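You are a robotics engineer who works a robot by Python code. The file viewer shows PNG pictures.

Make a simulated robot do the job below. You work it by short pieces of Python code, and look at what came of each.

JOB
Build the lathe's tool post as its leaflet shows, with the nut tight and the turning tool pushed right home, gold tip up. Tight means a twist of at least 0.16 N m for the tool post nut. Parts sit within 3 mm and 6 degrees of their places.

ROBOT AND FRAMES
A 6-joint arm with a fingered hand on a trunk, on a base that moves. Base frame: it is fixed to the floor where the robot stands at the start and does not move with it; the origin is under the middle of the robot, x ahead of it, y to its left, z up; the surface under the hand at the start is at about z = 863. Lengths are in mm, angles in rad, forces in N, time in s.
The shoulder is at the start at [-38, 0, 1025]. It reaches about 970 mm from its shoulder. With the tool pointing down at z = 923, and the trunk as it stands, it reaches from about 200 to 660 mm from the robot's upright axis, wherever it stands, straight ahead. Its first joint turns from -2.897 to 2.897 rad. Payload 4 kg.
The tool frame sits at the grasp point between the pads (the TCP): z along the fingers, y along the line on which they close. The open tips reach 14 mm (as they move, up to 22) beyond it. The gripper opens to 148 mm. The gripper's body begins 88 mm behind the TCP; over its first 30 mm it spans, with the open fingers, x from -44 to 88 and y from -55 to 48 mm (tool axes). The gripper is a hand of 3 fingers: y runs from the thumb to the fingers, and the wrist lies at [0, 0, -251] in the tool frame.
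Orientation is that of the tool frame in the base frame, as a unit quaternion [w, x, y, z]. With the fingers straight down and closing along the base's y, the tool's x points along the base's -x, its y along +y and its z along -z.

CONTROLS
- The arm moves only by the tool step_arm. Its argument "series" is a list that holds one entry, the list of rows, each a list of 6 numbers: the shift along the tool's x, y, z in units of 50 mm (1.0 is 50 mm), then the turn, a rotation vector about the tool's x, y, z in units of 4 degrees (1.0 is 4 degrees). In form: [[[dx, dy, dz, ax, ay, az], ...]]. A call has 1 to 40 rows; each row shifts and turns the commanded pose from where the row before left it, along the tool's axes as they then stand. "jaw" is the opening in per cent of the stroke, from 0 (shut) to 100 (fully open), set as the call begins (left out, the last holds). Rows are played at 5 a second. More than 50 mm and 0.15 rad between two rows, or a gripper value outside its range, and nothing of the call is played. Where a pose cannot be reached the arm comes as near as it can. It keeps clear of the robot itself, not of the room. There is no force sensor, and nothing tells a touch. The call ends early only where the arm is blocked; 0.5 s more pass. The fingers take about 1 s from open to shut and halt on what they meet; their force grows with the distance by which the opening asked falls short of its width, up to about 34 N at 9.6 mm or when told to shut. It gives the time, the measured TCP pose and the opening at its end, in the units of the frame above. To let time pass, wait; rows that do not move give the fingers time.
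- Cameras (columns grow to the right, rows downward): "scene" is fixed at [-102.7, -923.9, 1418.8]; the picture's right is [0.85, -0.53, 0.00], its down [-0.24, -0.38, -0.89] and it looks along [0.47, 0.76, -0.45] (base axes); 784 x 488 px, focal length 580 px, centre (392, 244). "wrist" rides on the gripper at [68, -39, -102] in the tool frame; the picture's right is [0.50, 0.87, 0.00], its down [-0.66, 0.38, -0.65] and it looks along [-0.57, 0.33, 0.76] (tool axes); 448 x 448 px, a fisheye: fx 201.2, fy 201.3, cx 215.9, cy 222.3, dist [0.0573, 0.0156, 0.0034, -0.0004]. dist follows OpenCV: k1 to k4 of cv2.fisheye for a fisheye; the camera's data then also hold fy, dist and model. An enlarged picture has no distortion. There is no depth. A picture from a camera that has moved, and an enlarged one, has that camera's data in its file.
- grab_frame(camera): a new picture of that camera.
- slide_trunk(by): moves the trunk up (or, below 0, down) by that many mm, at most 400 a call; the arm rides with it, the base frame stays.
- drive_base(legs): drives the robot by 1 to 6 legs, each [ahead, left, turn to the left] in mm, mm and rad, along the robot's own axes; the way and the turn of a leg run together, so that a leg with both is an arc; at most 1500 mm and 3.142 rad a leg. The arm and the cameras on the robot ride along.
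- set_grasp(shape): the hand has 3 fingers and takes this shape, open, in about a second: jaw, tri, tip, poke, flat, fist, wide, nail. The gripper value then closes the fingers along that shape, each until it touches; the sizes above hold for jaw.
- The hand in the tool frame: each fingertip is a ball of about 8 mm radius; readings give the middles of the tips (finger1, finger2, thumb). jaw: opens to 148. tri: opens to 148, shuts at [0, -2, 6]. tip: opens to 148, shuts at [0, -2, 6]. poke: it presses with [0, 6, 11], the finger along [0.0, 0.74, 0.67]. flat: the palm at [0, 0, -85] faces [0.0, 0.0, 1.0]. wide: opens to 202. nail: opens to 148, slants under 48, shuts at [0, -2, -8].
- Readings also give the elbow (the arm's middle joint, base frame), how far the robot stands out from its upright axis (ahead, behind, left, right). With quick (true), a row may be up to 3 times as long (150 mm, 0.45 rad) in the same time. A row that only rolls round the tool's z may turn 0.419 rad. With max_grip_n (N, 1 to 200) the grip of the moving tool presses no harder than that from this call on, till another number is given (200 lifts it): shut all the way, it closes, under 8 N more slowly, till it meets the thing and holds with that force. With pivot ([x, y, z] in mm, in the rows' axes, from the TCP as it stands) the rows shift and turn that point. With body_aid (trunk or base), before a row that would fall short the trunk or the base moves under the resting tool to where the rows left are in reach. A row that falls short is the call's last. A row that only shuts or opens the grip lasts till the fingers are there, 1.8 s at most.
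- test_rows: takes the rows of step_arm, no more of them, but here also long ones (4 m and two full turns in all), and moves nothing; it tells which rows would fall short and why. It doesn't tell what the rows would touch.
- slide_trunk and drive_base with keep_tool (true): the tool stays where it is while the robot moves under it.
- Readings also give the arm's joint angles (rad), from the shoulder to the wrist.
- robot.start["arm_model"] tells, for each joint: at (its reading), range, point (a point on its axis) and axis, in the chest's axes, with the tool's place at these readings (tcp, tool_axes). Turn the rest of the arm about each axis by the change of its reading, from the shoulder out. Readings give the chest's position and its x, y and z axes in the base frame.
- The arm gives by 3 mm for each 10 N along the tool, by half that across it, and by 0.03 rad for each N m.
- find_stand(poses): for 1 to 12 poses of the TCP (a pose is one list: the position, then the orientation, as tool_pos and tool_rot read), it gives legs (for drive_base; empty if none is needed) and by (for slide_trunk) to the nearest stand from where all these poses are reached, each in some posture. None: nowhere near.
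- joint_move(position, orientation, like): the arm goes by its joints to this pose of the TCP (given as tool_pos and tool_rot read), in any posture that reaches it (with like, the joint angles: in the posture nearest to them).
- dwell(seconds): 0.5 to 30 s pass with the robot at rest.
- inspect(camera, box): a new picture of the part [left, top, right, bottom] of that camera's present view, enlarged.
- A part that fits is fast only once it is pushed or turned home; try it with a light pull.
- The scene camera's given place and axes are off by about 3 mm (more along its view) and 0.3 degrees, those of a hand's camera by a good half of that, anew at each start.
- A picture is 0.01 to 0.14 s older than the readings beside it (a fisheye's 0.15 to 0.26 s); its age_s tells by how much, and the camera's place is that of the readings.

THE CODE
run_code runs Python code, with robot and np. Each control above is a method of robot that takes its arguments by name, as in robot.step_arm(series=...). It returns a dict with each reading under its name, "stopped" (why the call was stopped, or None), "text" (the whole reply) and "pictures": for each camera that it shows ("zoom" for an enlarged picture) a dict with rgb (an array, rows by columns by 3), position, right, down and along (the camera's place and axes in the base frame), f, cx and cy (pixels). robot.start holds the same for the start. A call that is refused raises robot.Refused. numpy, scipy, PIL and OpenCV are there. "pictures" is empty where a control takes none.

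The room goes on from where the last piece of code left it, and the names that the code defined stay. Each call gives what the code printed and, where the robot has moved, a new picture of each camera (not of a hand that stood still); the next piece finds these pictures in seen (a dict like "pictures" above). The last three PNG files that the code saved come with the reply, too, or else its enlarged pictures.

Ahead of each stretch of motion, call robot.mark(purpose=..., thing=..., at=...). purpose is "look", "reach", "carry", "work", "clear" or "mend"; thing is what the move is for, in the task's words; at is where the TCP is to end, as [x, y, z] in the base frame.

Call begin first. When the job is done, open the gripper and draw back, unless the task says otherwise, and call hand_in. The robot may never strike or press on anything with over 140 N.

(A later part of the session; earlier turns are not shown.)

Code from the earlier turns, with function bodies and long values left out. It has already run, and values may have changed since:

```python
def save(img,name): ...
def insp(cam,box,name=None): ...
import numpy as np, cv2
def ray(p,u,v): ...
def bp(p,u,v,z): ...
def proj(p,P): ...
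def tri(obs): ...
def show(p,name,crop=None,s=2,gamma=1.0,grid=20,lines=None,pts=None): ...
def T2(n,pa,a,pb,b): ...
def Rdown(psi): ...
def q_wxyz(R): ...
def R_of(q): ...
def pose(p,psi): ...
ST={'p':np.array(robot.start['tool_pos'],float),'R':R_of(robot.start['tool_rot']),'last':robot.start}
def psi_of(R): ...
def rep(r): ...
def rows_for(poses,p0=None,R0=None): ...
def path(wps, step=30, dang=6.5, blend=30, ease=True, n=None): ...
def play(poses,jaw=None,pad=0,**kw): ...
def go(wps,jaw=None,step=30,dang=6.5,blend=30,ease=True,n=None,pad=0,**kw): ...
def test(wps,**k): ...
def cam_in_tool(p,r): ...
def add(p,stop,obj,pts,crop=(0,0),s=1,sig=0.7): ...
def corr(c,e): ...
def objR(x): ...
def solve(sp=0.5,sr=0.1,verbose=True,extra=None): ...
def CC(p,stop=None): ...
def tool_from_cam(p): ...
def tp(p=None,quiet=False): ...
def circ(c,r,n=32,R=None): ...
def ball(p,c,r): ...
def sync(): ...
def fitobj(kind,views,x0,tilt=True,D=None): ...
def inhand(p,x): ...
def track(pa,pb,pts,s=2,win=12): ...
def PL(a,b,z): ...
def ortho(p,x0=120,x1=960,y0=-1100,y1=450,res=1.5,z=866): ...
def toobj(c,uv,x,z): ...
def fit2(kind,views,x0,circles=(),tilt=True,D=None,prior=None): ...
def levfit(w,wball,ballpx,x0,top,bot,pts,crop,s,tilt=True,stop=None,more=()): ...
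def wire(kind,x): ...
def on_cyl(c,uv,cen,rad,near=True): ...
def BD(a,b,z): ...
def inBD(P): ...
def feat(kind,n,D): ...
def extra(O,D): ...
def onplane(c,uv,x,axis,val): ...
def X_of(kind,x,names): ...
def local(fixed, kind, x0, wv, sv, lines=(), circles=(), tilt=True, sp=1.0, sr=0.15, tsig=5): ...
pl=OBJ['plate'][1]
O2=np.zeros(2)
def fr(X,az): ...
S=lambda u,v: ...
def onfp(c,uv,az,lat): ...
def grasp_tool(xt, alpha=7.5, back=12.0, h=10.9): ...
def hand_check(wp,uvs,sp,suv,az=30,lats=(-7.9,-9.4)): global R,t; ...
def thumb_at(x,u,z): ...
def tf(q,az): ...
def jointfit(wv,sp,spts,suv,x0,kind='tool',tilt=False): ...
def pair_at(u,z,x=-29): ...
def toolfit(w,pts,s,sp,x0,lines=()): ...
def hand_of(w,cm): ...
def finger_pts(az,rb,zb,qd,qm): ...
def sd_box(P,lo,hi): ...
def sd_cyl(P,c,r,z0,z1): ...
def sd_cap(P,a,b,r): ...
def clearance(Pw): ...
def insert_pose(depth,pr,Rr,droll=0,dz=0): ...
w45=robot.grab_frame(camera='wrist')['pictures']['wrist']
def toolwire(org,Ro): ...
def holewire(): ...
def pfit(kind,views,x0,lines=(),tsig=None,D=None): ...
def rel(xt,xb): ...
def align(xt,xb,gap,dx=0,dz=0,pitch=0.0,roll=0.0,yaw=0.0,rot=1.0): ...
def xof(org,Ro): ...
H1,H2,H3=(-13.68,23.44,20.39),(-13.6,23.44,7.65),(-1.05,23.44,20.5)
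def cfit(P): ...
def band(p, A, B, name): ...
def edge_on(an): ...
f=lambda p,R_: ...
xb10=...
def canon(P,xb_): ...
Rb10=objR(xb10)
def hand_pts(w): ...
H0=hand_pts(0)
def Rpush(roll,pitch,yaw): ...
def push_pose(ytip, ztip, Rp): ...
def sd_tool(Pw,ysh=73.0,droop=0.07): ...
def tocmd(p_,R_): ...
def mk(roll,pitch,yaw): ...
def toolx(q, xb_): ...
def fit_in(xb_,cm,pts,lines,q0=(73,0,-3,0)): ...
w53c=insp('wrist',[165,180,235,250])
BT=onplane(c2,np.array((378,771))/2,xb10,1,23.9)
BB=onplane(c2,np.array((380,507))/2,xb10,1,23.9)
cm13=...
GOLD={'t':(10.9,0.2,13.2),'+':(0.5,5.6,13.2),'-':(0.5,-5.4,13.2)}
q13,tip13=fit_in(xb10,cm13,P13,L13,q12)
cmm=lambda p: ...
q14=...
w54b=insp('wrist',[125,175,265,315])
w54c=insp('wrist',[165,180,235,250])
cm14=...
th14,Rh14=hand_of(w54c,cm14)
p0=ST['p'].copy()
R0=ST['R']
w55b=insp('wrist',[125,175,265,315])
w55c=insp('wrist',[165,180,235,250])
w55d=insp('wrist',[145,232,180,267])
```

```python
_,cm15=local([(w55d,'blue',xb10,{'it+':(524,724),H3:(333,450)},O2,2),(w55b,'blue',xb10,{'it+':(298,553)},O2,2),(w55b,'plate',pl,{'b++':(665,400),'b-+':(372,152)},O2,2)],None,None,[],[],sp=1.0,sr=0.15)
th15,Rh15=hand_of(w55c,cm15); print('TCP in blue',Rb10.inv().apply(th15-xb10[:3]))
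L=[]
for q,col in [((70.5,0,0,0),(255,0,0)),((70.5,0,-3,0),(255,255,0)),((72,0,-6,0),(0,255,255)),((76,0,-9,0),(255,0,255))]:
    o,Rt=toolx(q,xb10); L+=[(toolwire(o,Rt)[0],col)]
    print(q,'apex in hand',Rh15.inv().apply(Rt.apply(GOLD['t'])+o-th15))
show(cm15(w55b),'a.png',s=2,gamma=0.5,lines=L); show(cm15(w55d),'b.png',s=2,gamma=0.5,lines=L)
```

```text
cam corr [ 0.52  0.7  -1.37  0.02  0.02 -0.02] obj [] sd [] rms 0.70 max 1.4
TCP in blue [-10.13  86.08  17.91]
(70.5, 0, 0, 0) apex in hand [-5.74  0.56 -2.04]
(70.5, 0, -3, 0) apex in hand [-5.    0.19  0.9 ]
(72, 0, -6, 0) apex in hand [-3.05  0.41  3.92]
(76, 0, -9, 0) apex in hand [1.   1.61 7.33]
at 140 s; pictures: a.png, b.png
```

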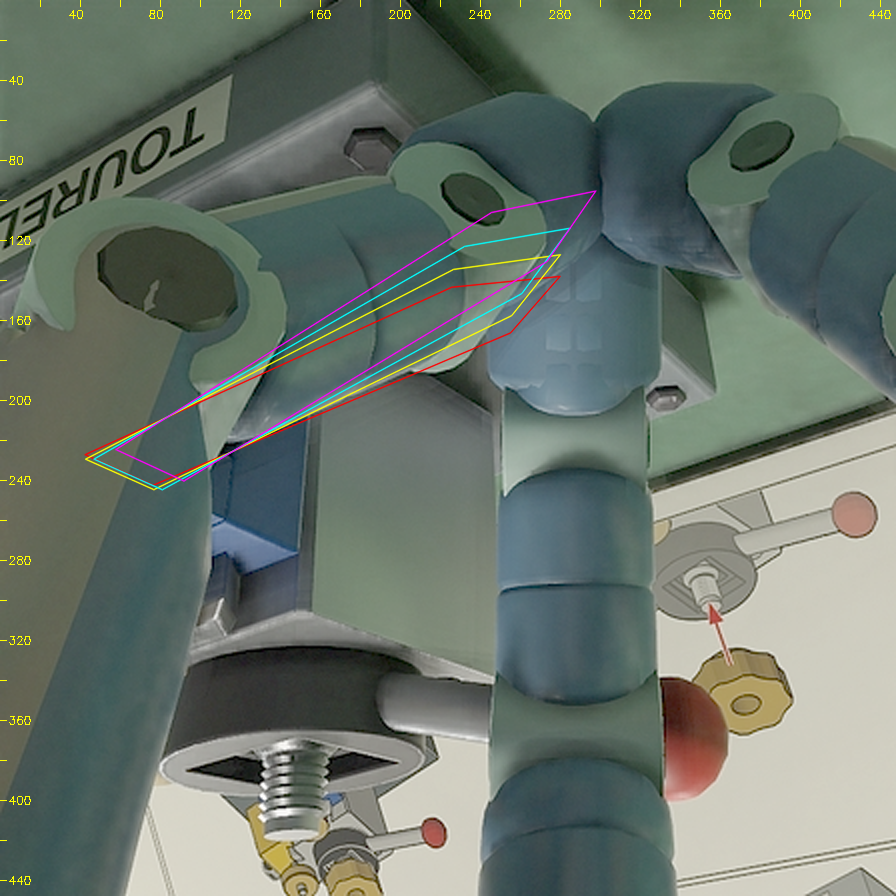

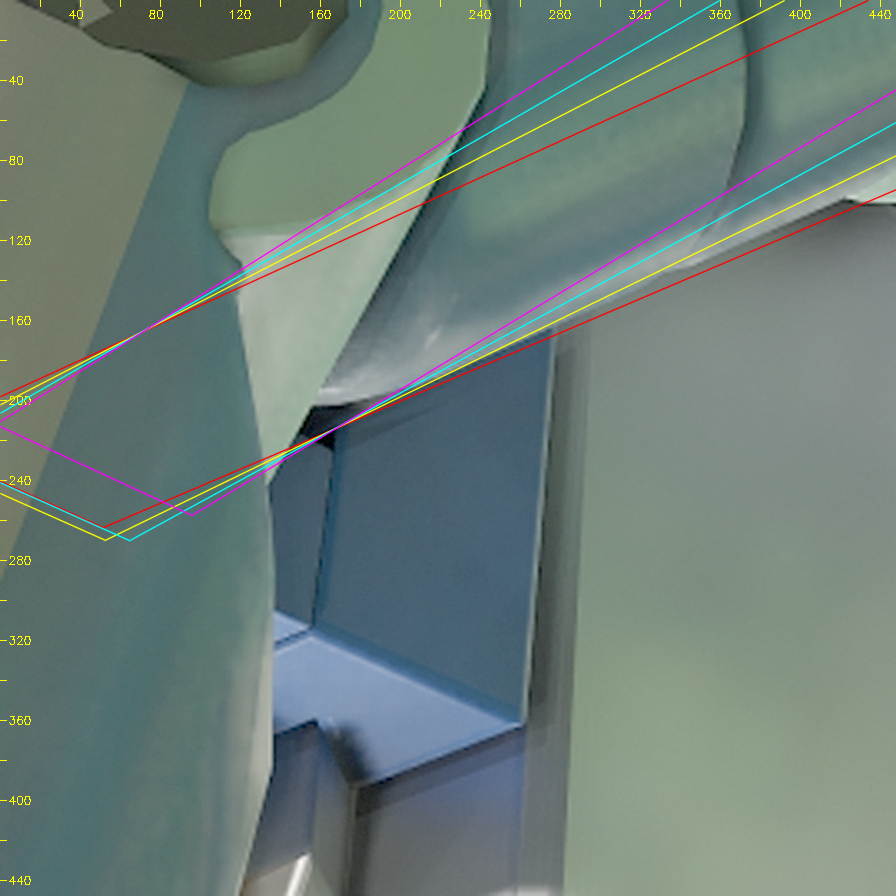

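```python
L=[]
for q,col in [((70.5,2,-3.5,0),(255,255,0)),((72,2,-11,0),(0,255,255)),((80,2,-16,0),(255,0,255))]:
    o,Rt=toolx(q,xb10); L+=[(l,col) for l in toolwire(o,Rt)]
    print(q,'apex in hand',Rh15.inv().apply(Rt.apply(GOLD['t'])+o-th15))
show(cm15(w55b),'a.png',s=2,gamma=0.5,lines=L)
w55e=insp('wrist',[185,220,215,250]); show(CC(w55e),'b.png',s=2,gamma=0.45)
w55f=insp('wrist',[150,237,168,255]); show(CC(w55f),'c.png',s=2,gamma=0.35)
```

```text
(70.5, 2, -3.5, 0) apex in hand [-4.02 -1.67  0.95]
(72, 2, -11, 0) apex in hand [-1.47 -2.35  8.56]
(80, 2, -16, 0) apex in hand [ 6.06 -0.5  15.25]
at 140 s; pictures: a.png, b.png, c.png
```

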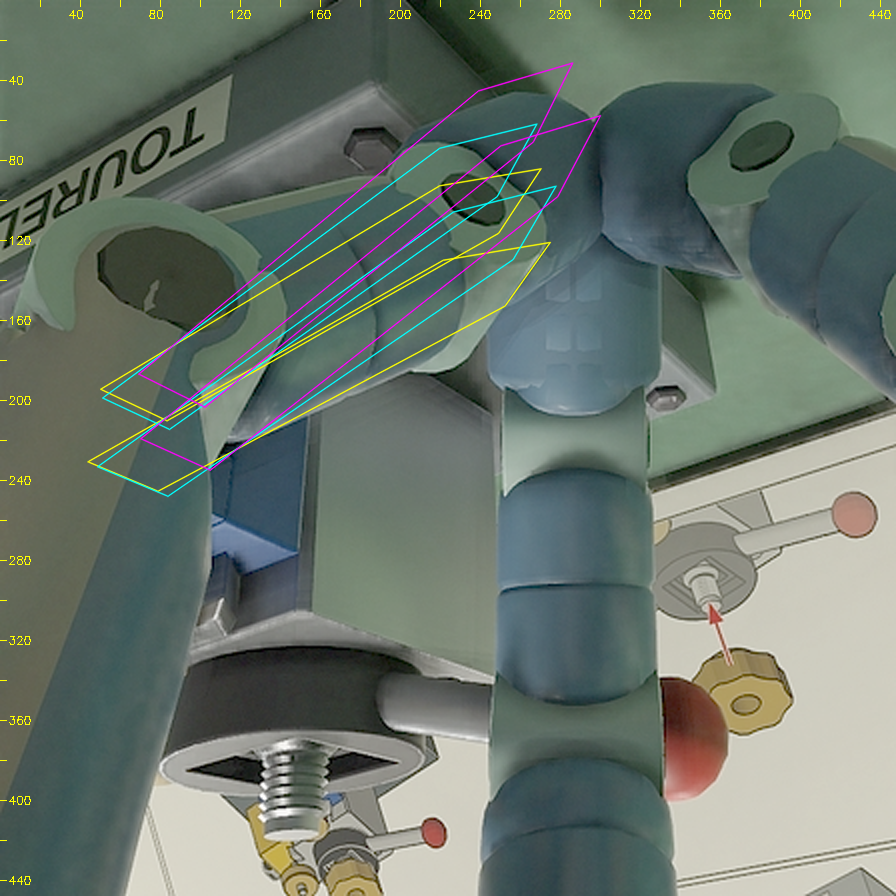

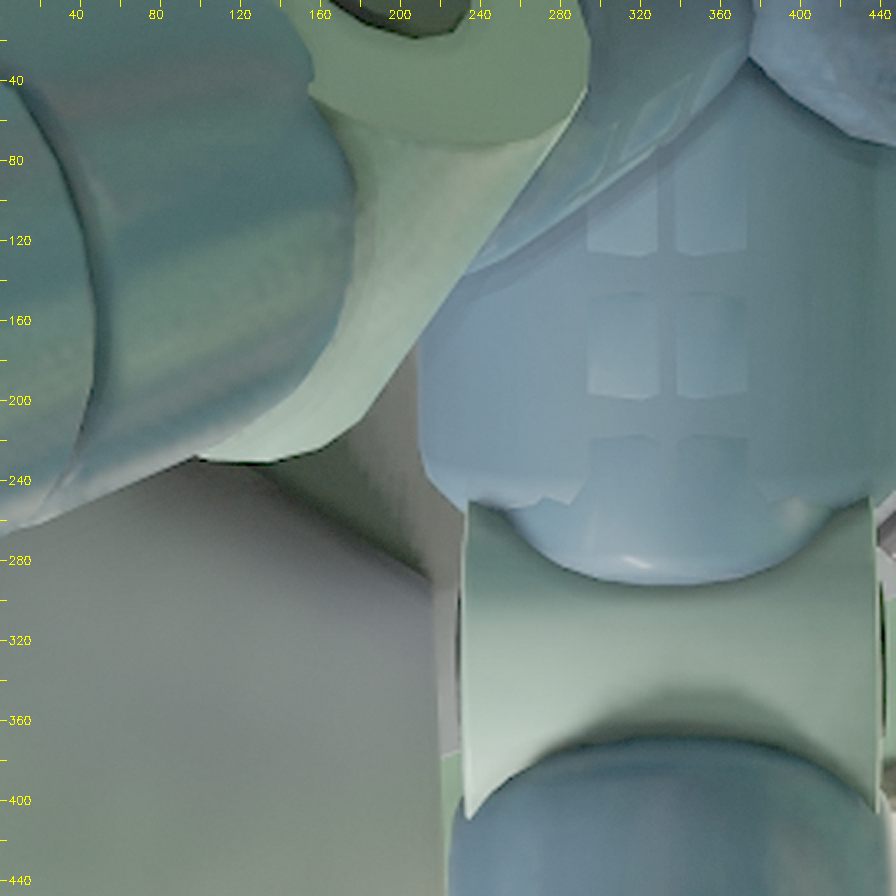

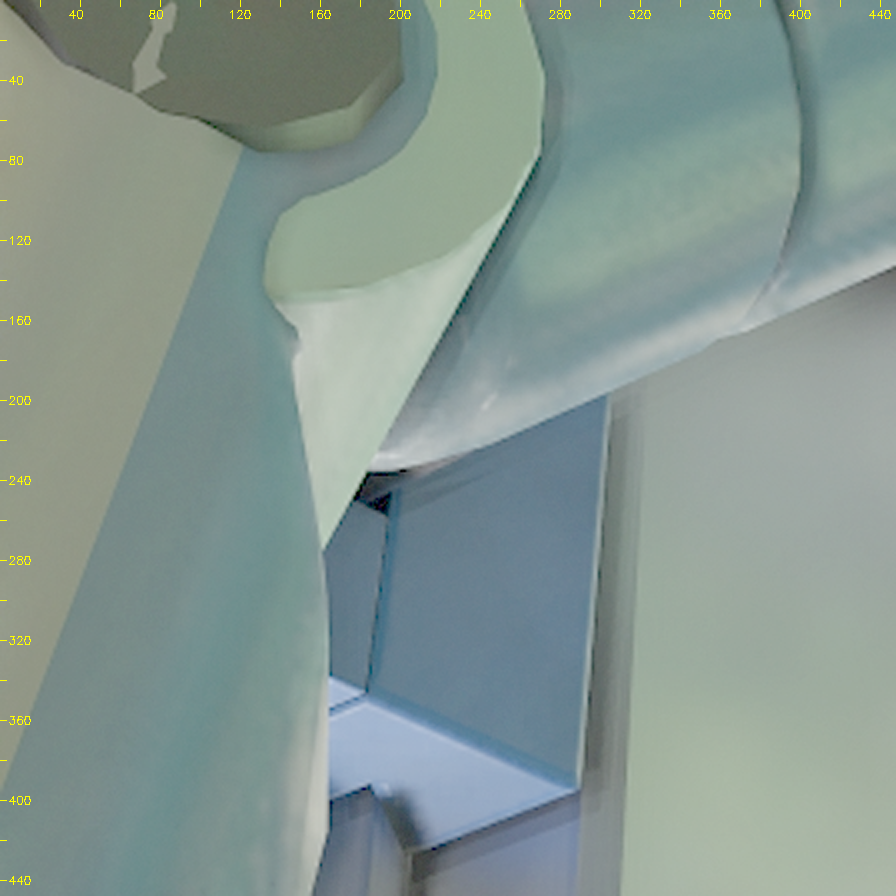

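```python
p0=ST['p'].copy(); R0=ST['R']
DD=[(0.4,-2.5,-0.2),(0.8,-6,-0.3),(1.1,-10,-0.3),(1.3,-14,-0.2),(1.4,-18,0),(1.4,-21,0),(1.4,-23,0)]
print([min(clearance(canon(Rh15.apply(H0)+th15+Rb10.apply(d),xb10)).values()) for d in DD])
r=play([(p0+Rb10.apply(d),R0) for d in DD])
w56b=insp('wrist',[125,175,265,315]); w56c=insp('wrist',[150,205,220,275])
show(CC(w56c),'a.png',s=2,gamma=0.5);show(CC(w56b),'b.png',s=2,gamma=0.5)
print(tool_from_cam(w56c)[0])
```

```text
[5.5, 5.1, 6.0, 7.7, 10.0, 10.4, 10.4]
t 142.4 pos [258.2, 220.6, 914.8] psi -51.99 lean [14.79 -0.89] w 0.1 stop None | cmd [254.44 217.84 914.33] -51.46
  tips [[6.2, 5.5, 7.3], [-3.4, 2.3, 4.2], [-0.2, -3.6, 6.0]] J [-1.353, 0.421, 0.0, 1.777, -0.56, 0.941, 1.049]
[258.24 221.53 914.51]
at 142 s; pictures: scene, wrist, a.png, b.png
```

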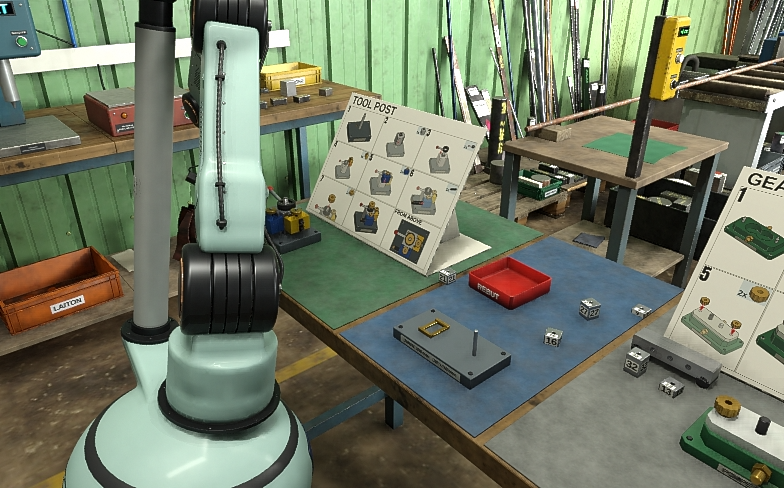

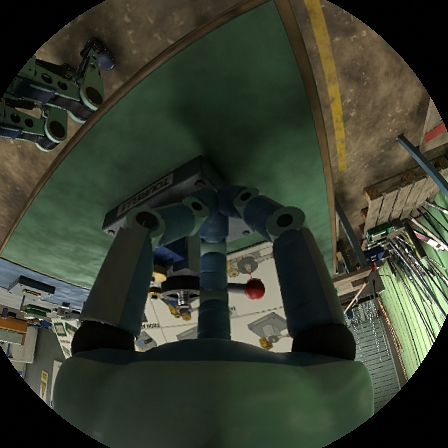

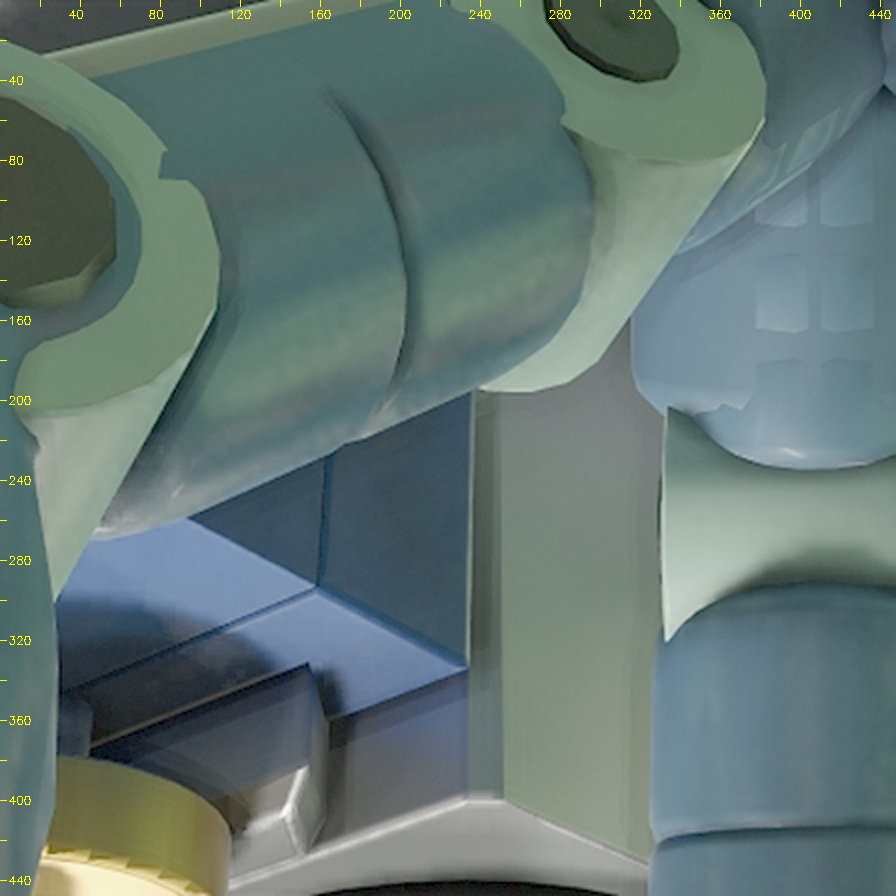

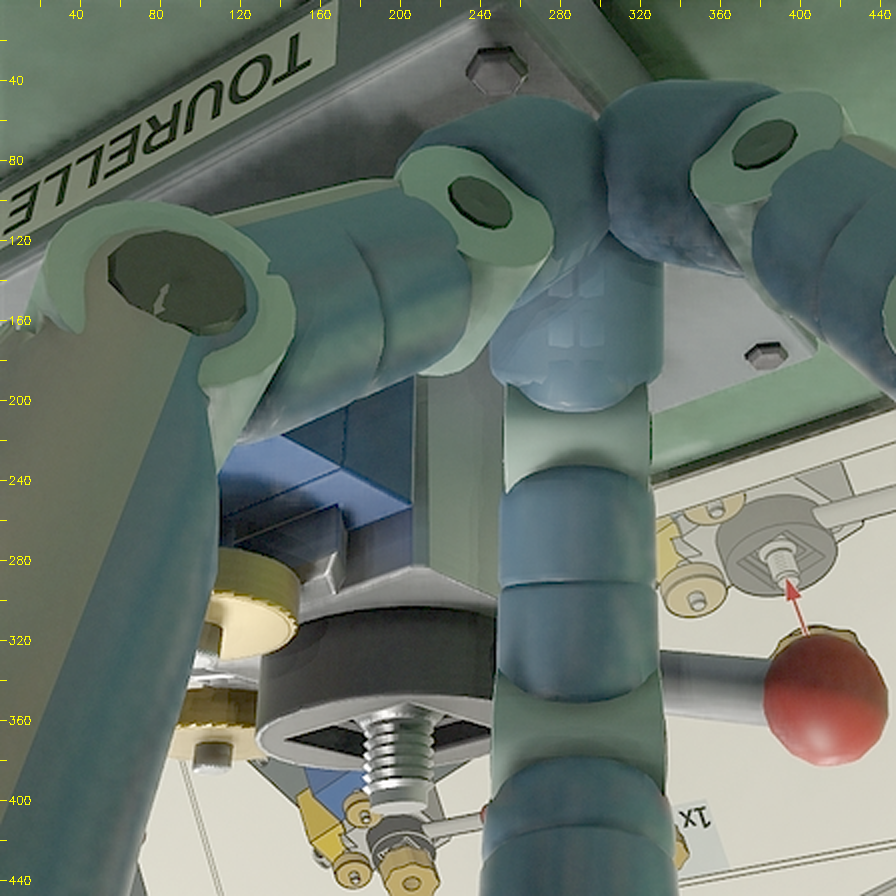

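```python
F56=[(w56b,'plate',pl,{'b++':(767,358),'b-+':(496,75)},O2,2),(w56b,'blue',xb10,{'it+':(410,503)},O2,2)]
_,cm16=local(F56,None,None,[],[],sp=1.0,sr=0.15); th16,Rh16=hand_of(w56b,cm16); print('TCP in blue',Rb10.inv().apply(th16-xb10[:3]))
p0=ST['p'].copy(); R0=ST['R']
r=play([(p0+Rb10.apply(d),R0) for d in [(0,-1.2,0),(0,-2.4,0),(0,-3.4,0)]],pad=1)
w57b=insp('wrist',[125,175,265,315])
pts={'b++':(767,358),'b-+':(496,75),'it+':(410,503),'stud':(400,808),'T':(290,60),'f2':(540,410),'th':(480,200),'f1':(765,143)}
tr=track(w56b,w57b,pts); print({k:(np.array(tr[k])-pts[k]).round(1).tolist() for k in pts})
_,cm17=local([(w57b,'plate',pl,{k:tr[k] for k in('b++','b-+')},O2,2),(w57b,'blue',xb10,{'it+':tr['it+']},O2,2)],None,None,[],[],sp=1.0,sr=0.15); th17,Rh17=hand_of(w57b,cm17); print('TCP in blue',Rb10.inv().apply(th17-xb10[:3]))
show(CC(w57b),'b.png',s=2,gamma=0.5)
```

```text
cam corr [ 0.12  0.69 -1.3  -0.02 -0.09 -0.03] obj [] sd [] rms 0.72 max 1.4
TCP in blue [-8.38 64.36 17.65]
t 143.3 pos [256.6, 219.3, 914.4] psi -51.99 lean [14.79 -0.89] w 0.1 stop None | cmd [255.02 214.49 914.31] -51.46
  tips [[6.7, 5.4, 7.2], [-3.4, 2.3, 4.2], [-0.2, -2.7, 5.5]] J [-1.351, 0.414, 0.0, 1.784, -0.56, 0.937, 1.049]
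{'b++': [8.8, -3.3], 'b-+': [12.6, -5.1], 'it+': [11.6, -5.2], 'stud': [6.8, -2.5], 'T': [11.1, -4.8], 'f2': [2.5, 0.6], 'th': [5.6, 6.0], 'f1': [2.0, 5.4]}
cam corr [ 0.24  0.17 -1.52  0.03 -0.08 -0.07] obj [] sd [] rms 0.83 max 1.8
TCP in blue [-8.85 62.73 18.03]
at 143 s; pictures: scene, wrist, b.png
```

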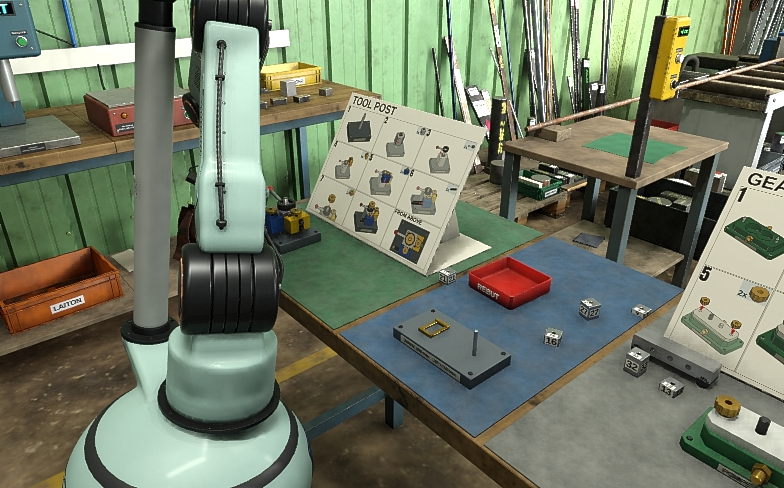

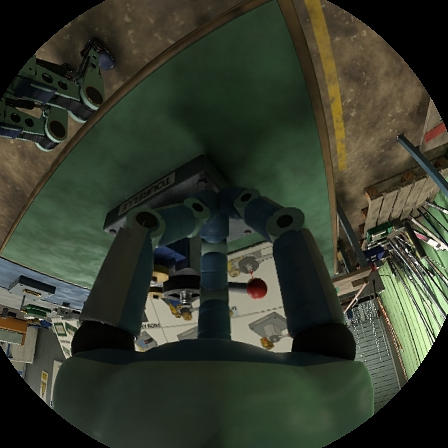

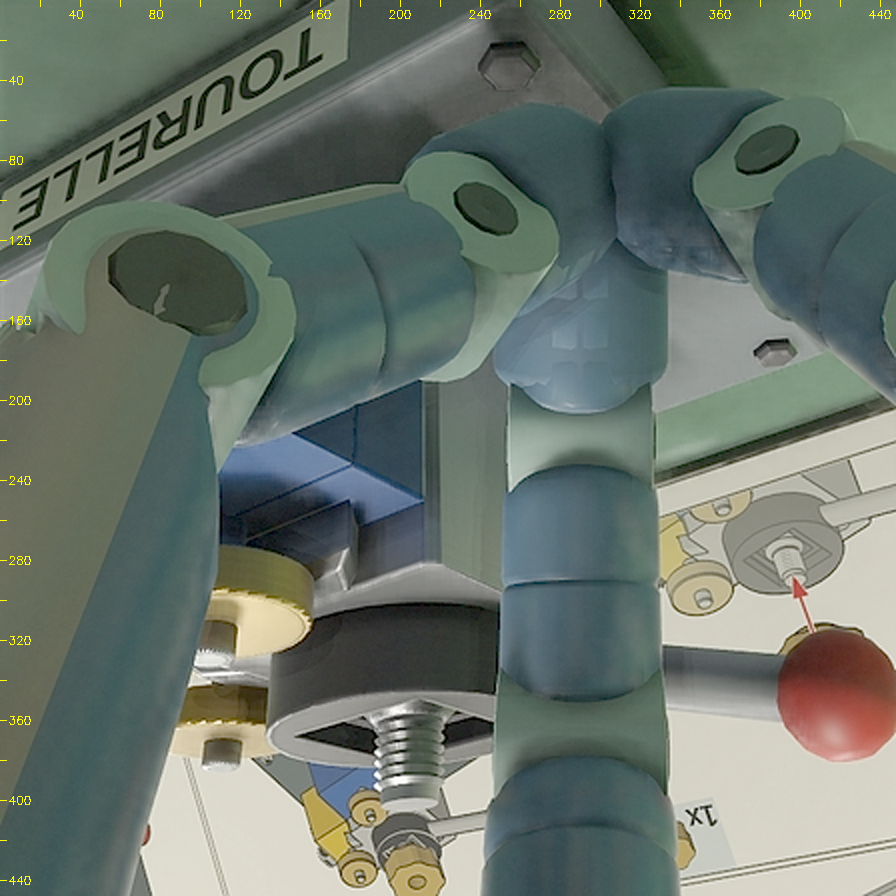

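```python
p0=ST['p'].copy(); R0=ST['R']
DD=[(0,7,0),(-2,14,6),(-5,18,20),(-8,20,36),(-9,20,44)]
print([min(clearance(canon(Rh17.apply(H0)+th17+Rb10.apply(np.array(d)-[0,3,0]),xb10)).values()) for d in DD])
ps=[(p0+Rb10.apply(d),R0) for d in DD]
print(robot.test_rows(series=[rows_for(ps)])['text'])
```

```text
[10.3, 10.5, 15.3, 22.5, 26.8]
every row is in reach
fingertips at the last pose, as now bent (base frame): [[248.0, 242.0, 952.0], [250.0, 232.0, 956.0], [244.0, 232.0, 954.0]]
at 143 s; pictures: scene, wrist
```

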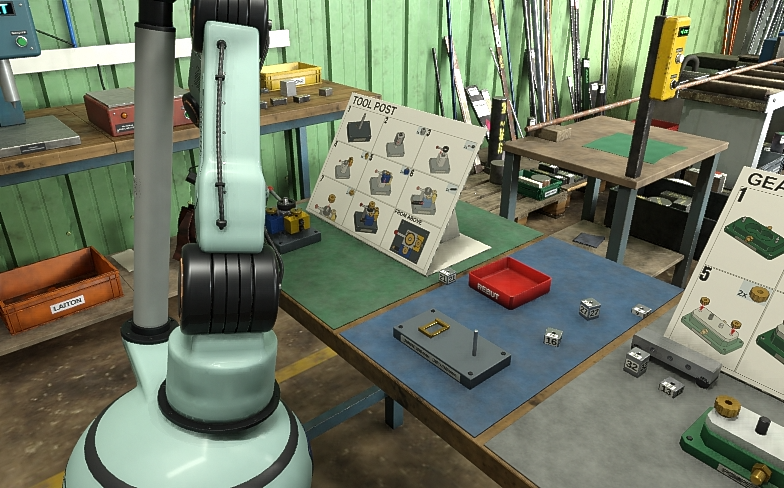

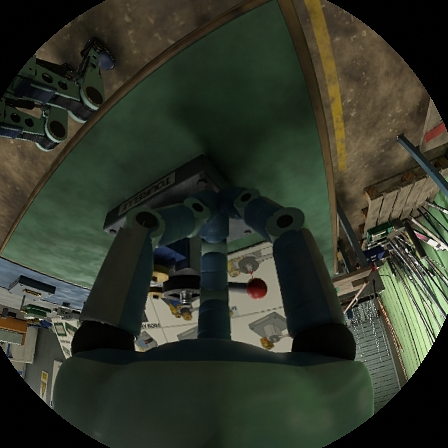

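```python
robot.mark(purpose='clear',thing='turning tool',at=[float(v) for v in ps[-1][0].round(0)])
r=play(ps)
w58b=insp('wrist',[110,110,270,270])
show(CC(w58b),'b.png',s=2,gamma=0.5)
```

```text
t 144.8 pos [244.7, 235.0, 960.5] psi -51.99 lean [14.79 -0.89] w 0.1 stop None | cmd [241.34 232.23 958.07] -51.46
  tips [[5.2, 6.0, 6.1], [-3.4, 2.3, 4.2], [-0.2, -2.7, 5.5]] J [-1.396, 0.393, 0.0, 1.686, -0.517, 1.061, 1.014]
at 145 s; pictures: scene, wrist, b.png
```

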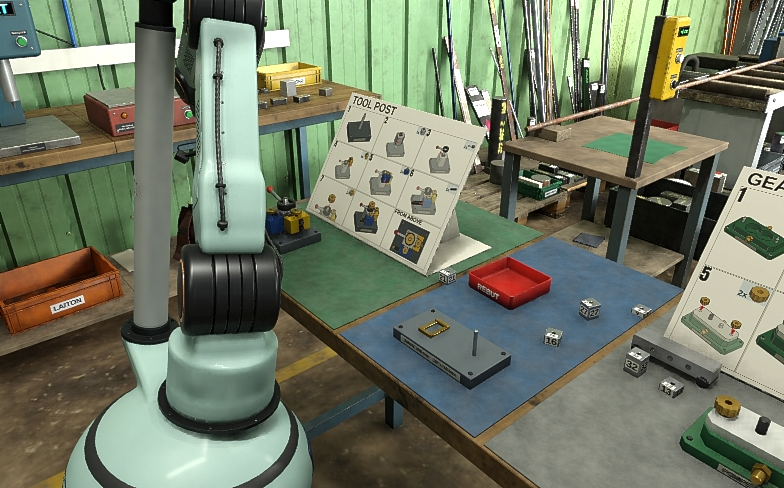

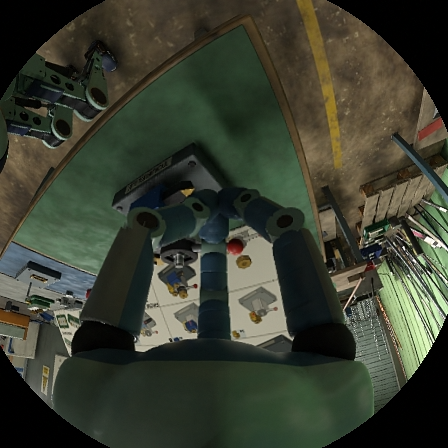

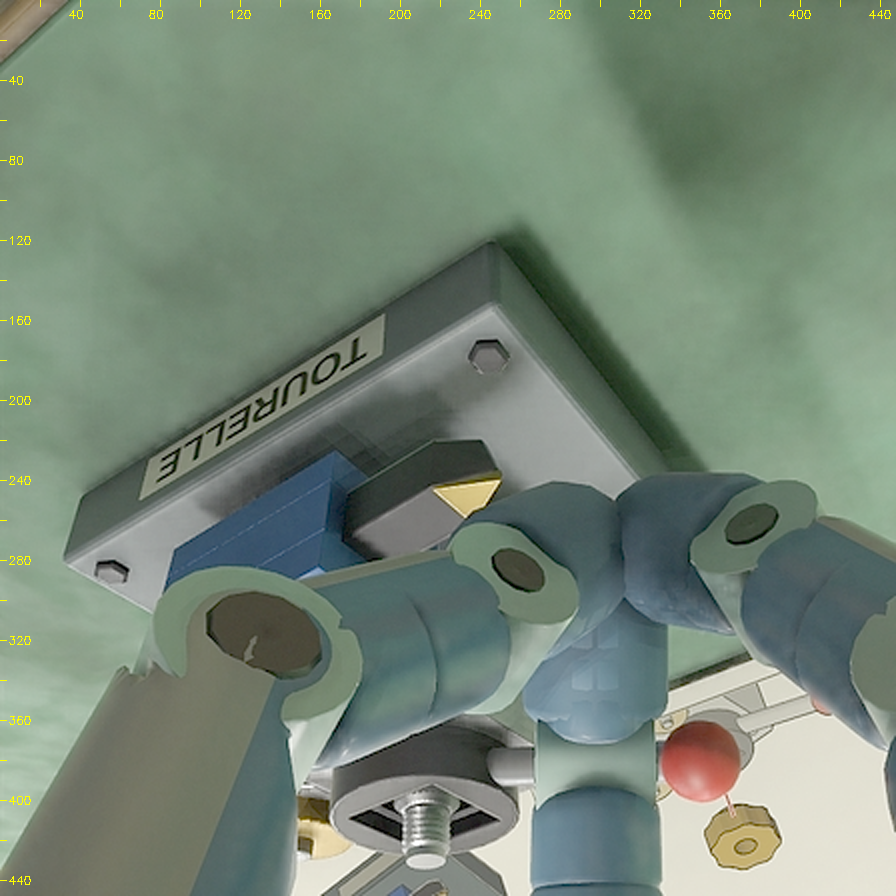

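```python
w58c=insp('wrist',[150,170,200,220]); show(CC(w58c),'a.png',s=2,gamma=0.5)
s58=insp('scene',[385,212,435,265]); show(s58,'b.png',s=1.5,gamma=0.8)
```

```text
at 145 s; pictures: a.png, b.png
```

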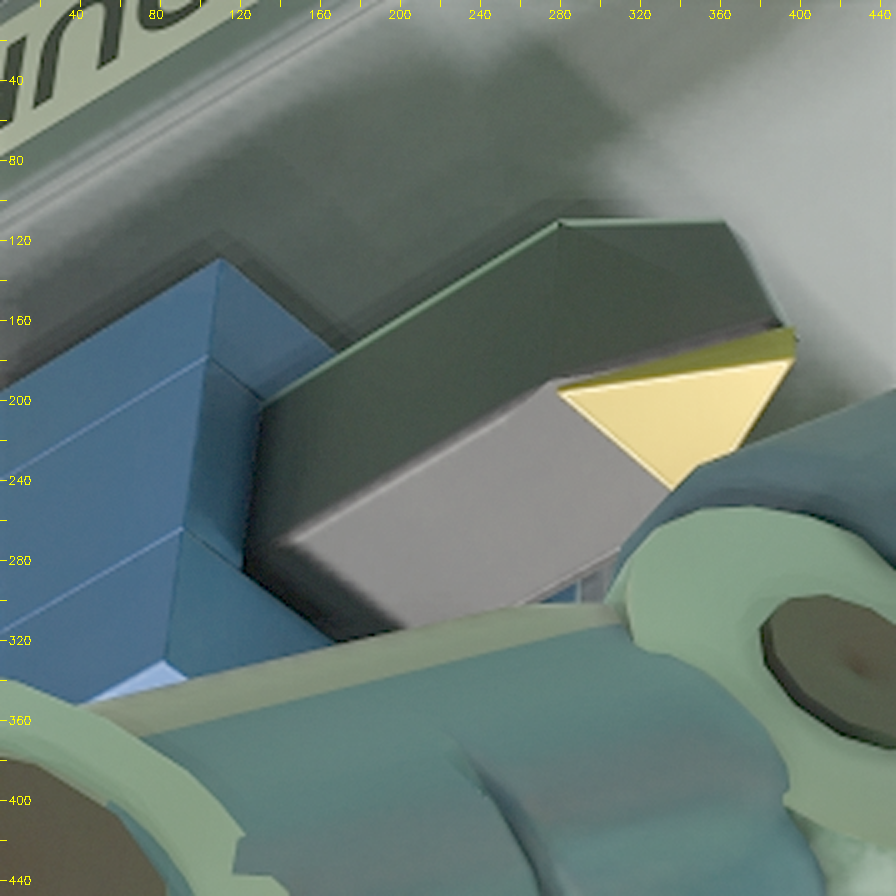

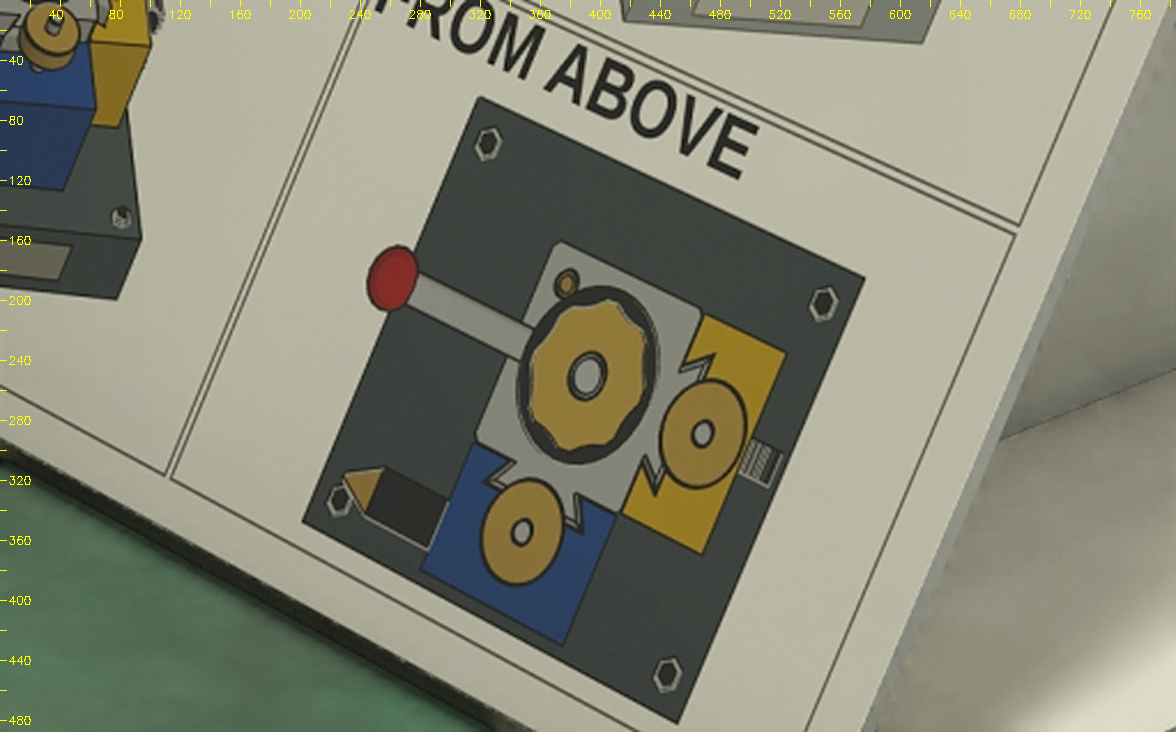

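```python
xb18=pfit('blue',[(w58c,{'ob+':(219,260),'ot+':(164,661),H1:(242,568),H2:(262,402)}),(w58b,{'ob-':(175,550),'ob+':(335,451)})],xb10,tsig=0.3)
for uv,ax,v in [((560,222),0,-13.3),((553,381),0,-13.3),((794,358),0,-7.35),((794,358),2,21.3)]: print(onplane(CC(w58c),np.array(uv)/2,xb18,ax,v))
Hm=cv2.getPerspectiveTransform(np.float32([(488,144),(823,303),(667,675),(339,499)]),np.float32([(43.08,53.9),(43.08,-53.9),(-43.08,-53.9),(-43.08,53.9)]))
print(cv2.perspectiveTransform(np.float32([[(384,467),(365,513),(344,473),(420,568),(474,442),(563,645),(617,514),(587,376),(392,278),(429,549),(449,501)]]),Hm).round(1))
```

```text
blue [278.86 161.36 898.77  10.45   0.38  -1.82] sd [0.75 0.76 0.96 0.36 0.21 0.26] res [0.3, -0.0, -0.3, -0.0, -0.4, 0.6, 0.3, -0.3, 0.2, -0.2, -0.0, -0.0, -0.6, 0.1]
[-13.3   44.62   6.91]
[-13.3   44.74  18.93]
[-7.35 55.56 19.02]
[-9.08 56.9  21.3 ]
[[[-32.   45.1]
  [-43.1  45. ]
  [-37.4  55.6]
  [-48.1  23.4]
  [-17.8  23.1]
  [-48.  -23.6]
  [-17.4 -23.4]
  [  6.5  -0. ]
  [  6.6  65.1]
  [-43.4  23.1]
  [-31.9  23.2]]]
at 145 s; pictures: none, as the robot has not moved
```

```python
def omap(p,z,x0=-700,x1=1700,y0=-400,y1=1900,res=2.6):
    im=ortho(p,x0,x1,y0,y1,res,z).copy()
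    ys=np.arange(y1,y0,-res); xs=np.arange(x1,x0,-res); Y,X=np.meshgrid(ys,xs); Pn=np.stack([X.ravel(),Y.ravel(),np.full(X.size,z)],1)
    d=Pn-p['position']; ok=(d@np.array(p['along']))/np.linalg.norm(d,axis=1)>0.3; im[~ok.reshape(X.shape)]=0
    im=((im/255.)**0.65*255).astype(np.uint8)
    for x in range(int(np.ceil(x0/200))*200,x1,200):
        v=int((x1-x)/res); cv2.line(im,(0,v),(im.shape[1],v),(255,255,255),1); cv2.putText(im,'x%d'%x,(2,v-2),0,0.4,(255,0,255),1)
    for y in range(int(np.ceil(y0/200))*200,y1,200):
        u=int((y1-y)/res); cv2.line(im,(u,0),(u,im.shape[0]),(255,255,255),1); cv2.putText(im,'y%d'%y,(u+2,12),0,0.4,(255,0,255),1)
    return im
w58=seen['wrist']; s58f=seen['scene']
save(omap(CC(w45),0),'a.png'); save(omap(CC(w58),0),'b.png'); save(omap(CC(robot.start['pictures']['scene'],'S'),0),'c.png')
```

```text
at 145 s; pictures: a.png, b.png, c.png
```

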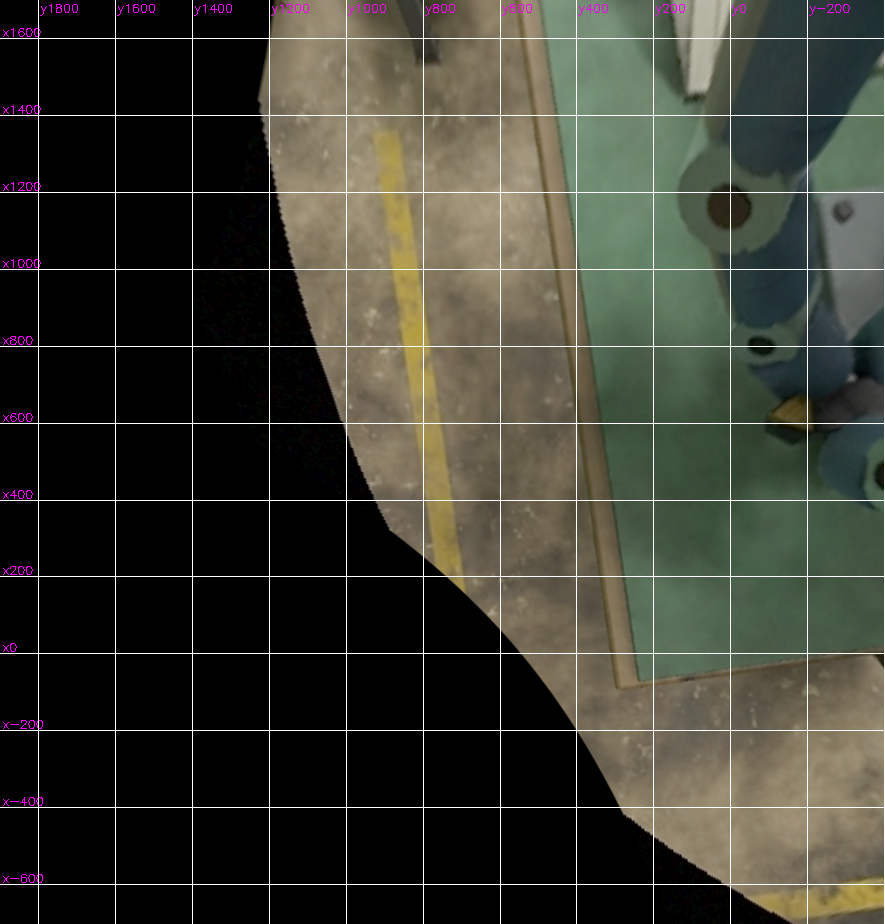

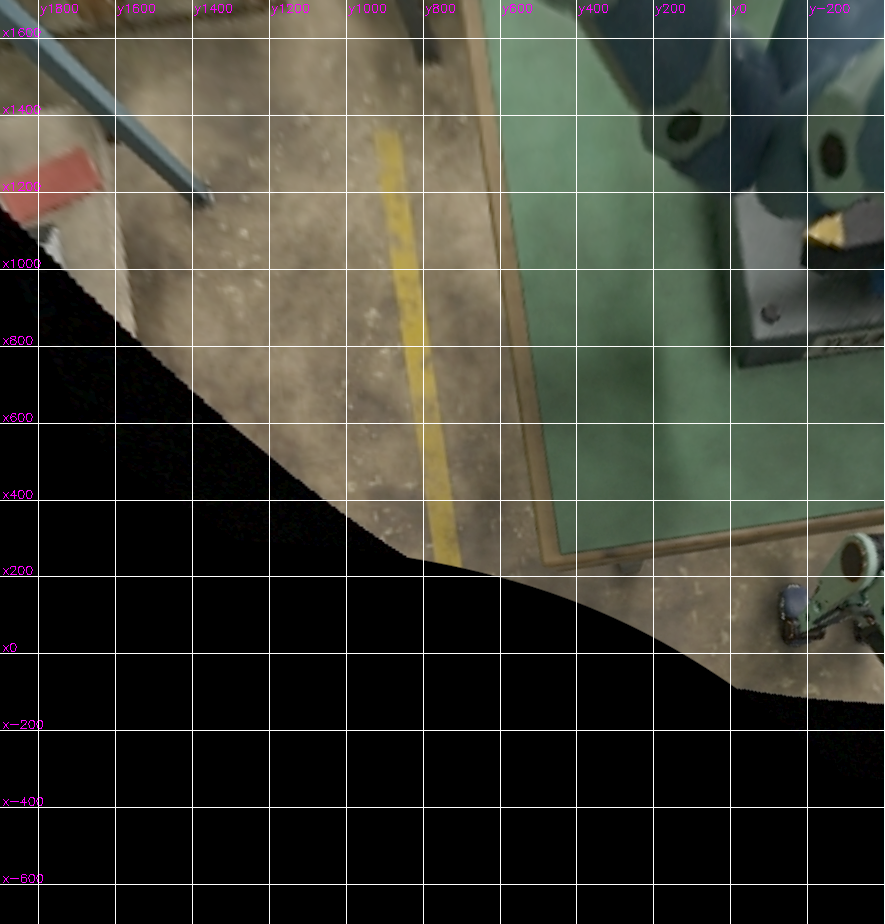

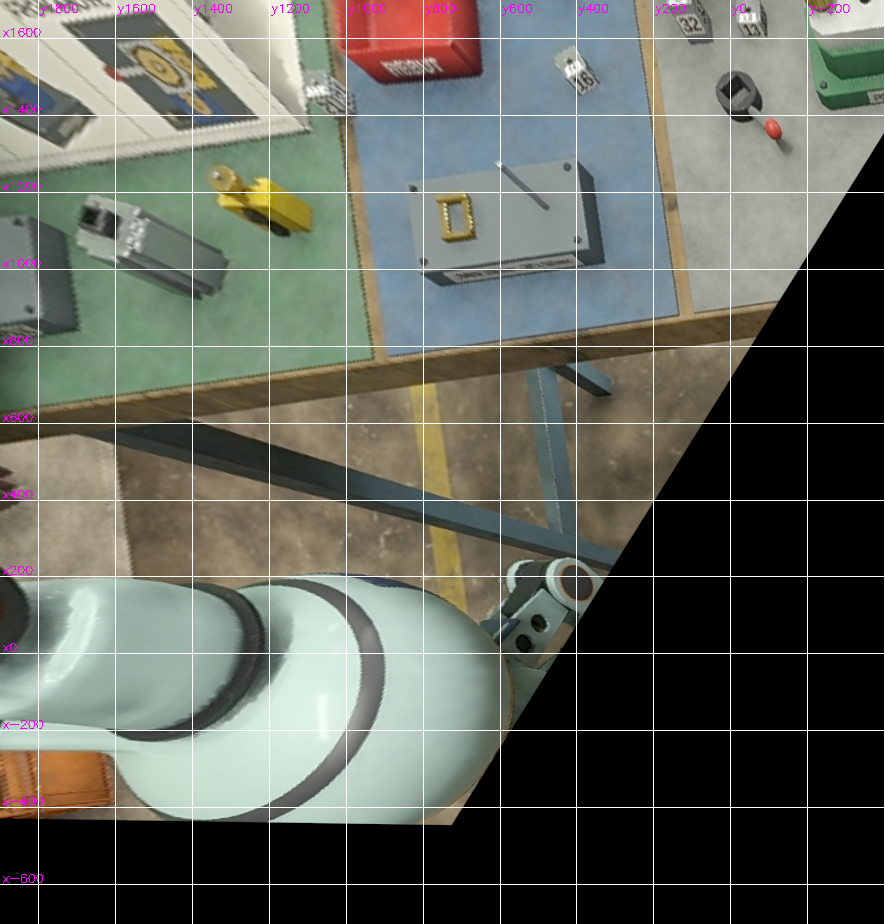

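```python
z=insp('wrist',[0,20,160,180]); show(z,'a.png',s=2,gamma=0.5)
show(w45,'b.png',crop=[0,60,200,360],s=3.5,gamma=0.5)
save(omap(CC(w45),0,x0=-600,x1=500,y0=-900,y1=400,res=1.5),'c.png')
print('corner',bp(CC(w58),246,15,863),bp(CC(w45),165,33,863))
print('end',[bp(CC(w45),u,v,863).round(0).tolist() for u,v in [(300,125),(378,208),(420,265)]])
print('left fingertip',tri([(CC(w58),113,68),(CC(w45),108,158)]))
```

```text
corner [163.24 302.89 863.  ] [164.68 305.83 863.  ]
end [[287.0, 321.0, 863.0], [436.0, 339.0, 863.0], [680.0, 371.0, 863.0]]
left fingertip (array([161.37, 174.7 , 829.94]), [np.float64(9.68868609460541), np.float64(9.68868609460548)])
at 145 s; pictures: a.png, b.png, c.png
```

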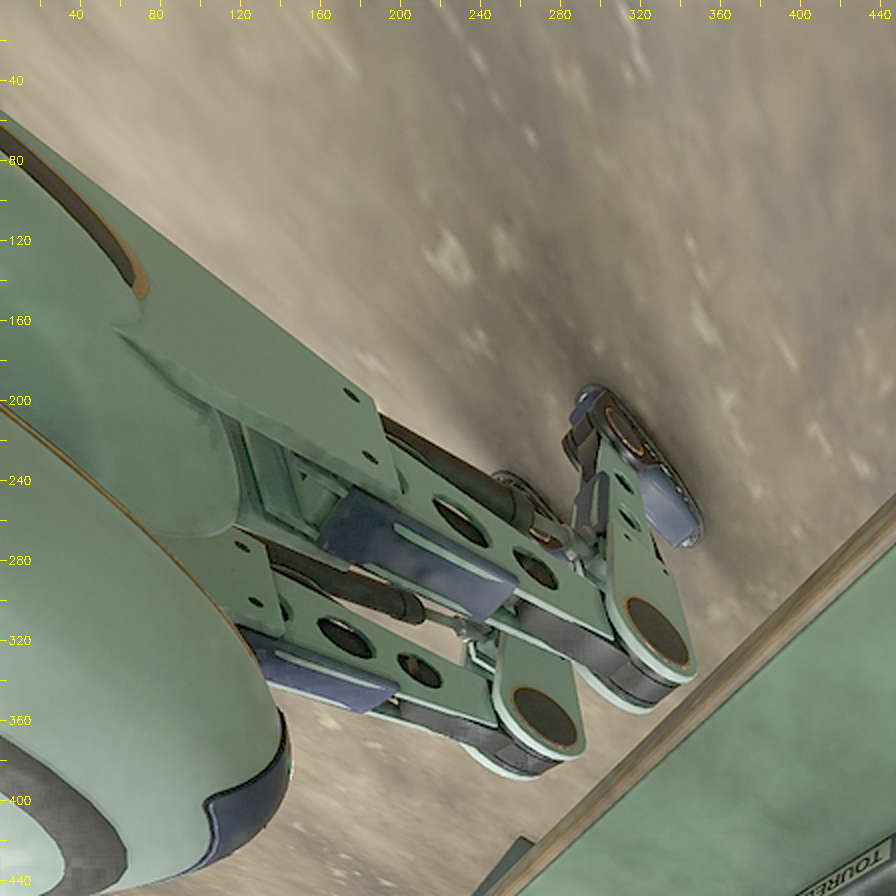

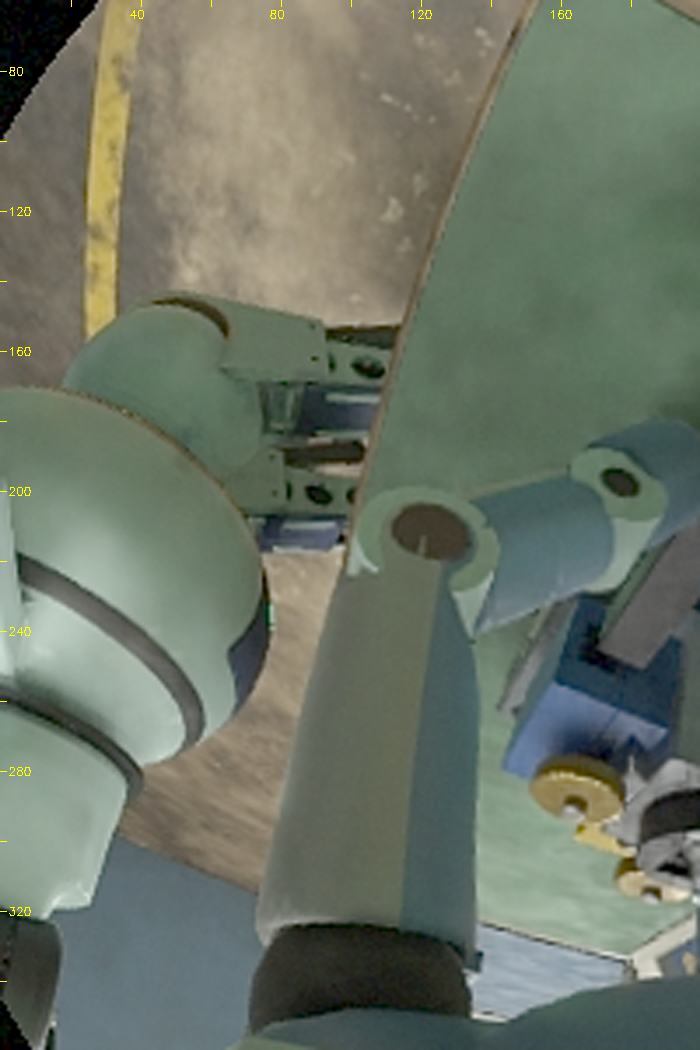

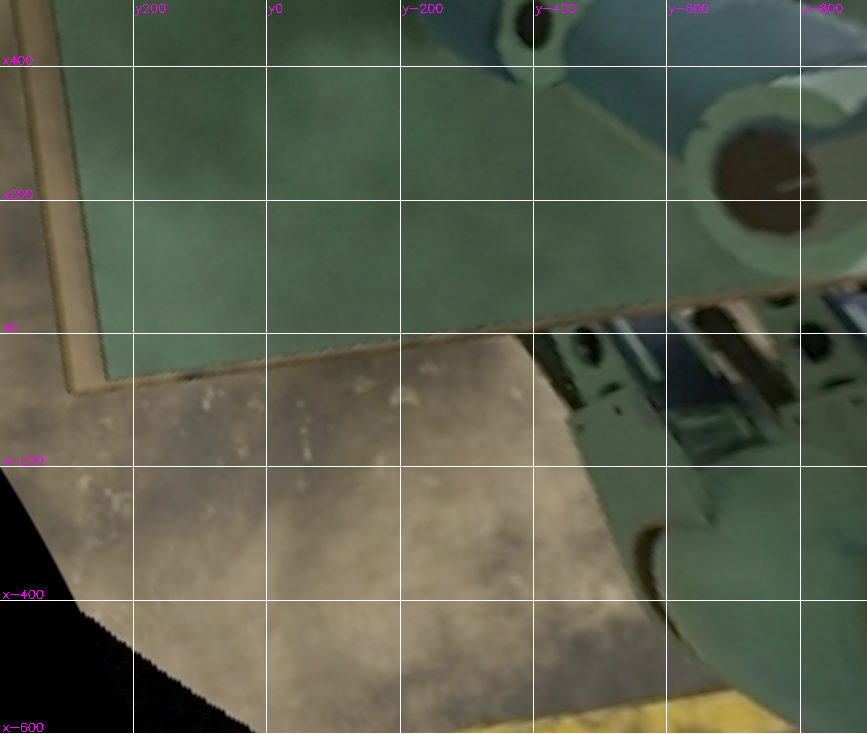

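```python
def leg(a,b):
    dth=b[2]-a[2]; ch=np.array(b[:2])-np.array(a[:2]); m=a[2]+dth/2
    v=np.array([np.cos(m)*ch[0]+np.sin(m)*ch[1],-np.sin(m)*ch[0]+np.cos(m)*ch[1]])/(np.sinc(dth/2/np.pi))
    return [float(v[0]),float(v[1]),float(dth)]
A=(102.0,-253.9,0.009); B=(-130,220,-0.12); C_=(450,650,np.radians(-82))
legs=[leg(A,B),leg(B,C_)]; print(legs)
def sim(a,l,n=8):
    P=[];x,y,h=a
    for i in range(n*20):
        h+=l[2]/n/40; x+=(l[0]*np.cos(h)-l[1]*np.sin(h))/n/20; y+=(l[0]*np.sin(h)+l[1]*np.cos(h))/n/20; h+=l[2]/n/40
        if i%20==19: P.append((x,y,h))
    return P
for x,y,h in sim(A,legs[0],4)+sim(B,legs[1]):
    print(round(x),round(y),round(np.degrees(h)),'corner',round(np.hypot(x-164,y-304)),'leg',round(np.hypot(x-205,y-260)),'hand',round(x+141*np.cos(h)-488*np.sin(h)),round(y+141*np.sin(h)+488*np.cos(h)))
```

```text
[[-258.10966184298496, 460.62024742413934, -0.129], [121.59388260441241, 766.8663009815857, -1.3111699866353503]]
38 -138 -1 corner 460 leg 432 hand 191 346
-22 -21 -3 corner 374 leg 361 hand 146 459
-78 99 -5 corner 317 leg 325 hand 105 573
-130 220 -7 corner 306 leg 337 hand 68 688
-96 311 -16 corner 260 leg 305 hand 176 740
-47 395 -26 corner 230 leg 286 hand 291 774
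14 470 -35 corner 224 leg 284 hand 410 788
87 534 -44 corner 242 leg 298 hand 529 783
169 585 -54 corner 281 leg 327 hand 646 759
259 622 -63 corner 332 leg 366 hand 758 716
353 644 -73 corner 389 leg 411 hand 861 655
450 650 -82 corner 449 leg 461 hand 953 578
at 145 s; pictures: none, as the robot has not moved
```

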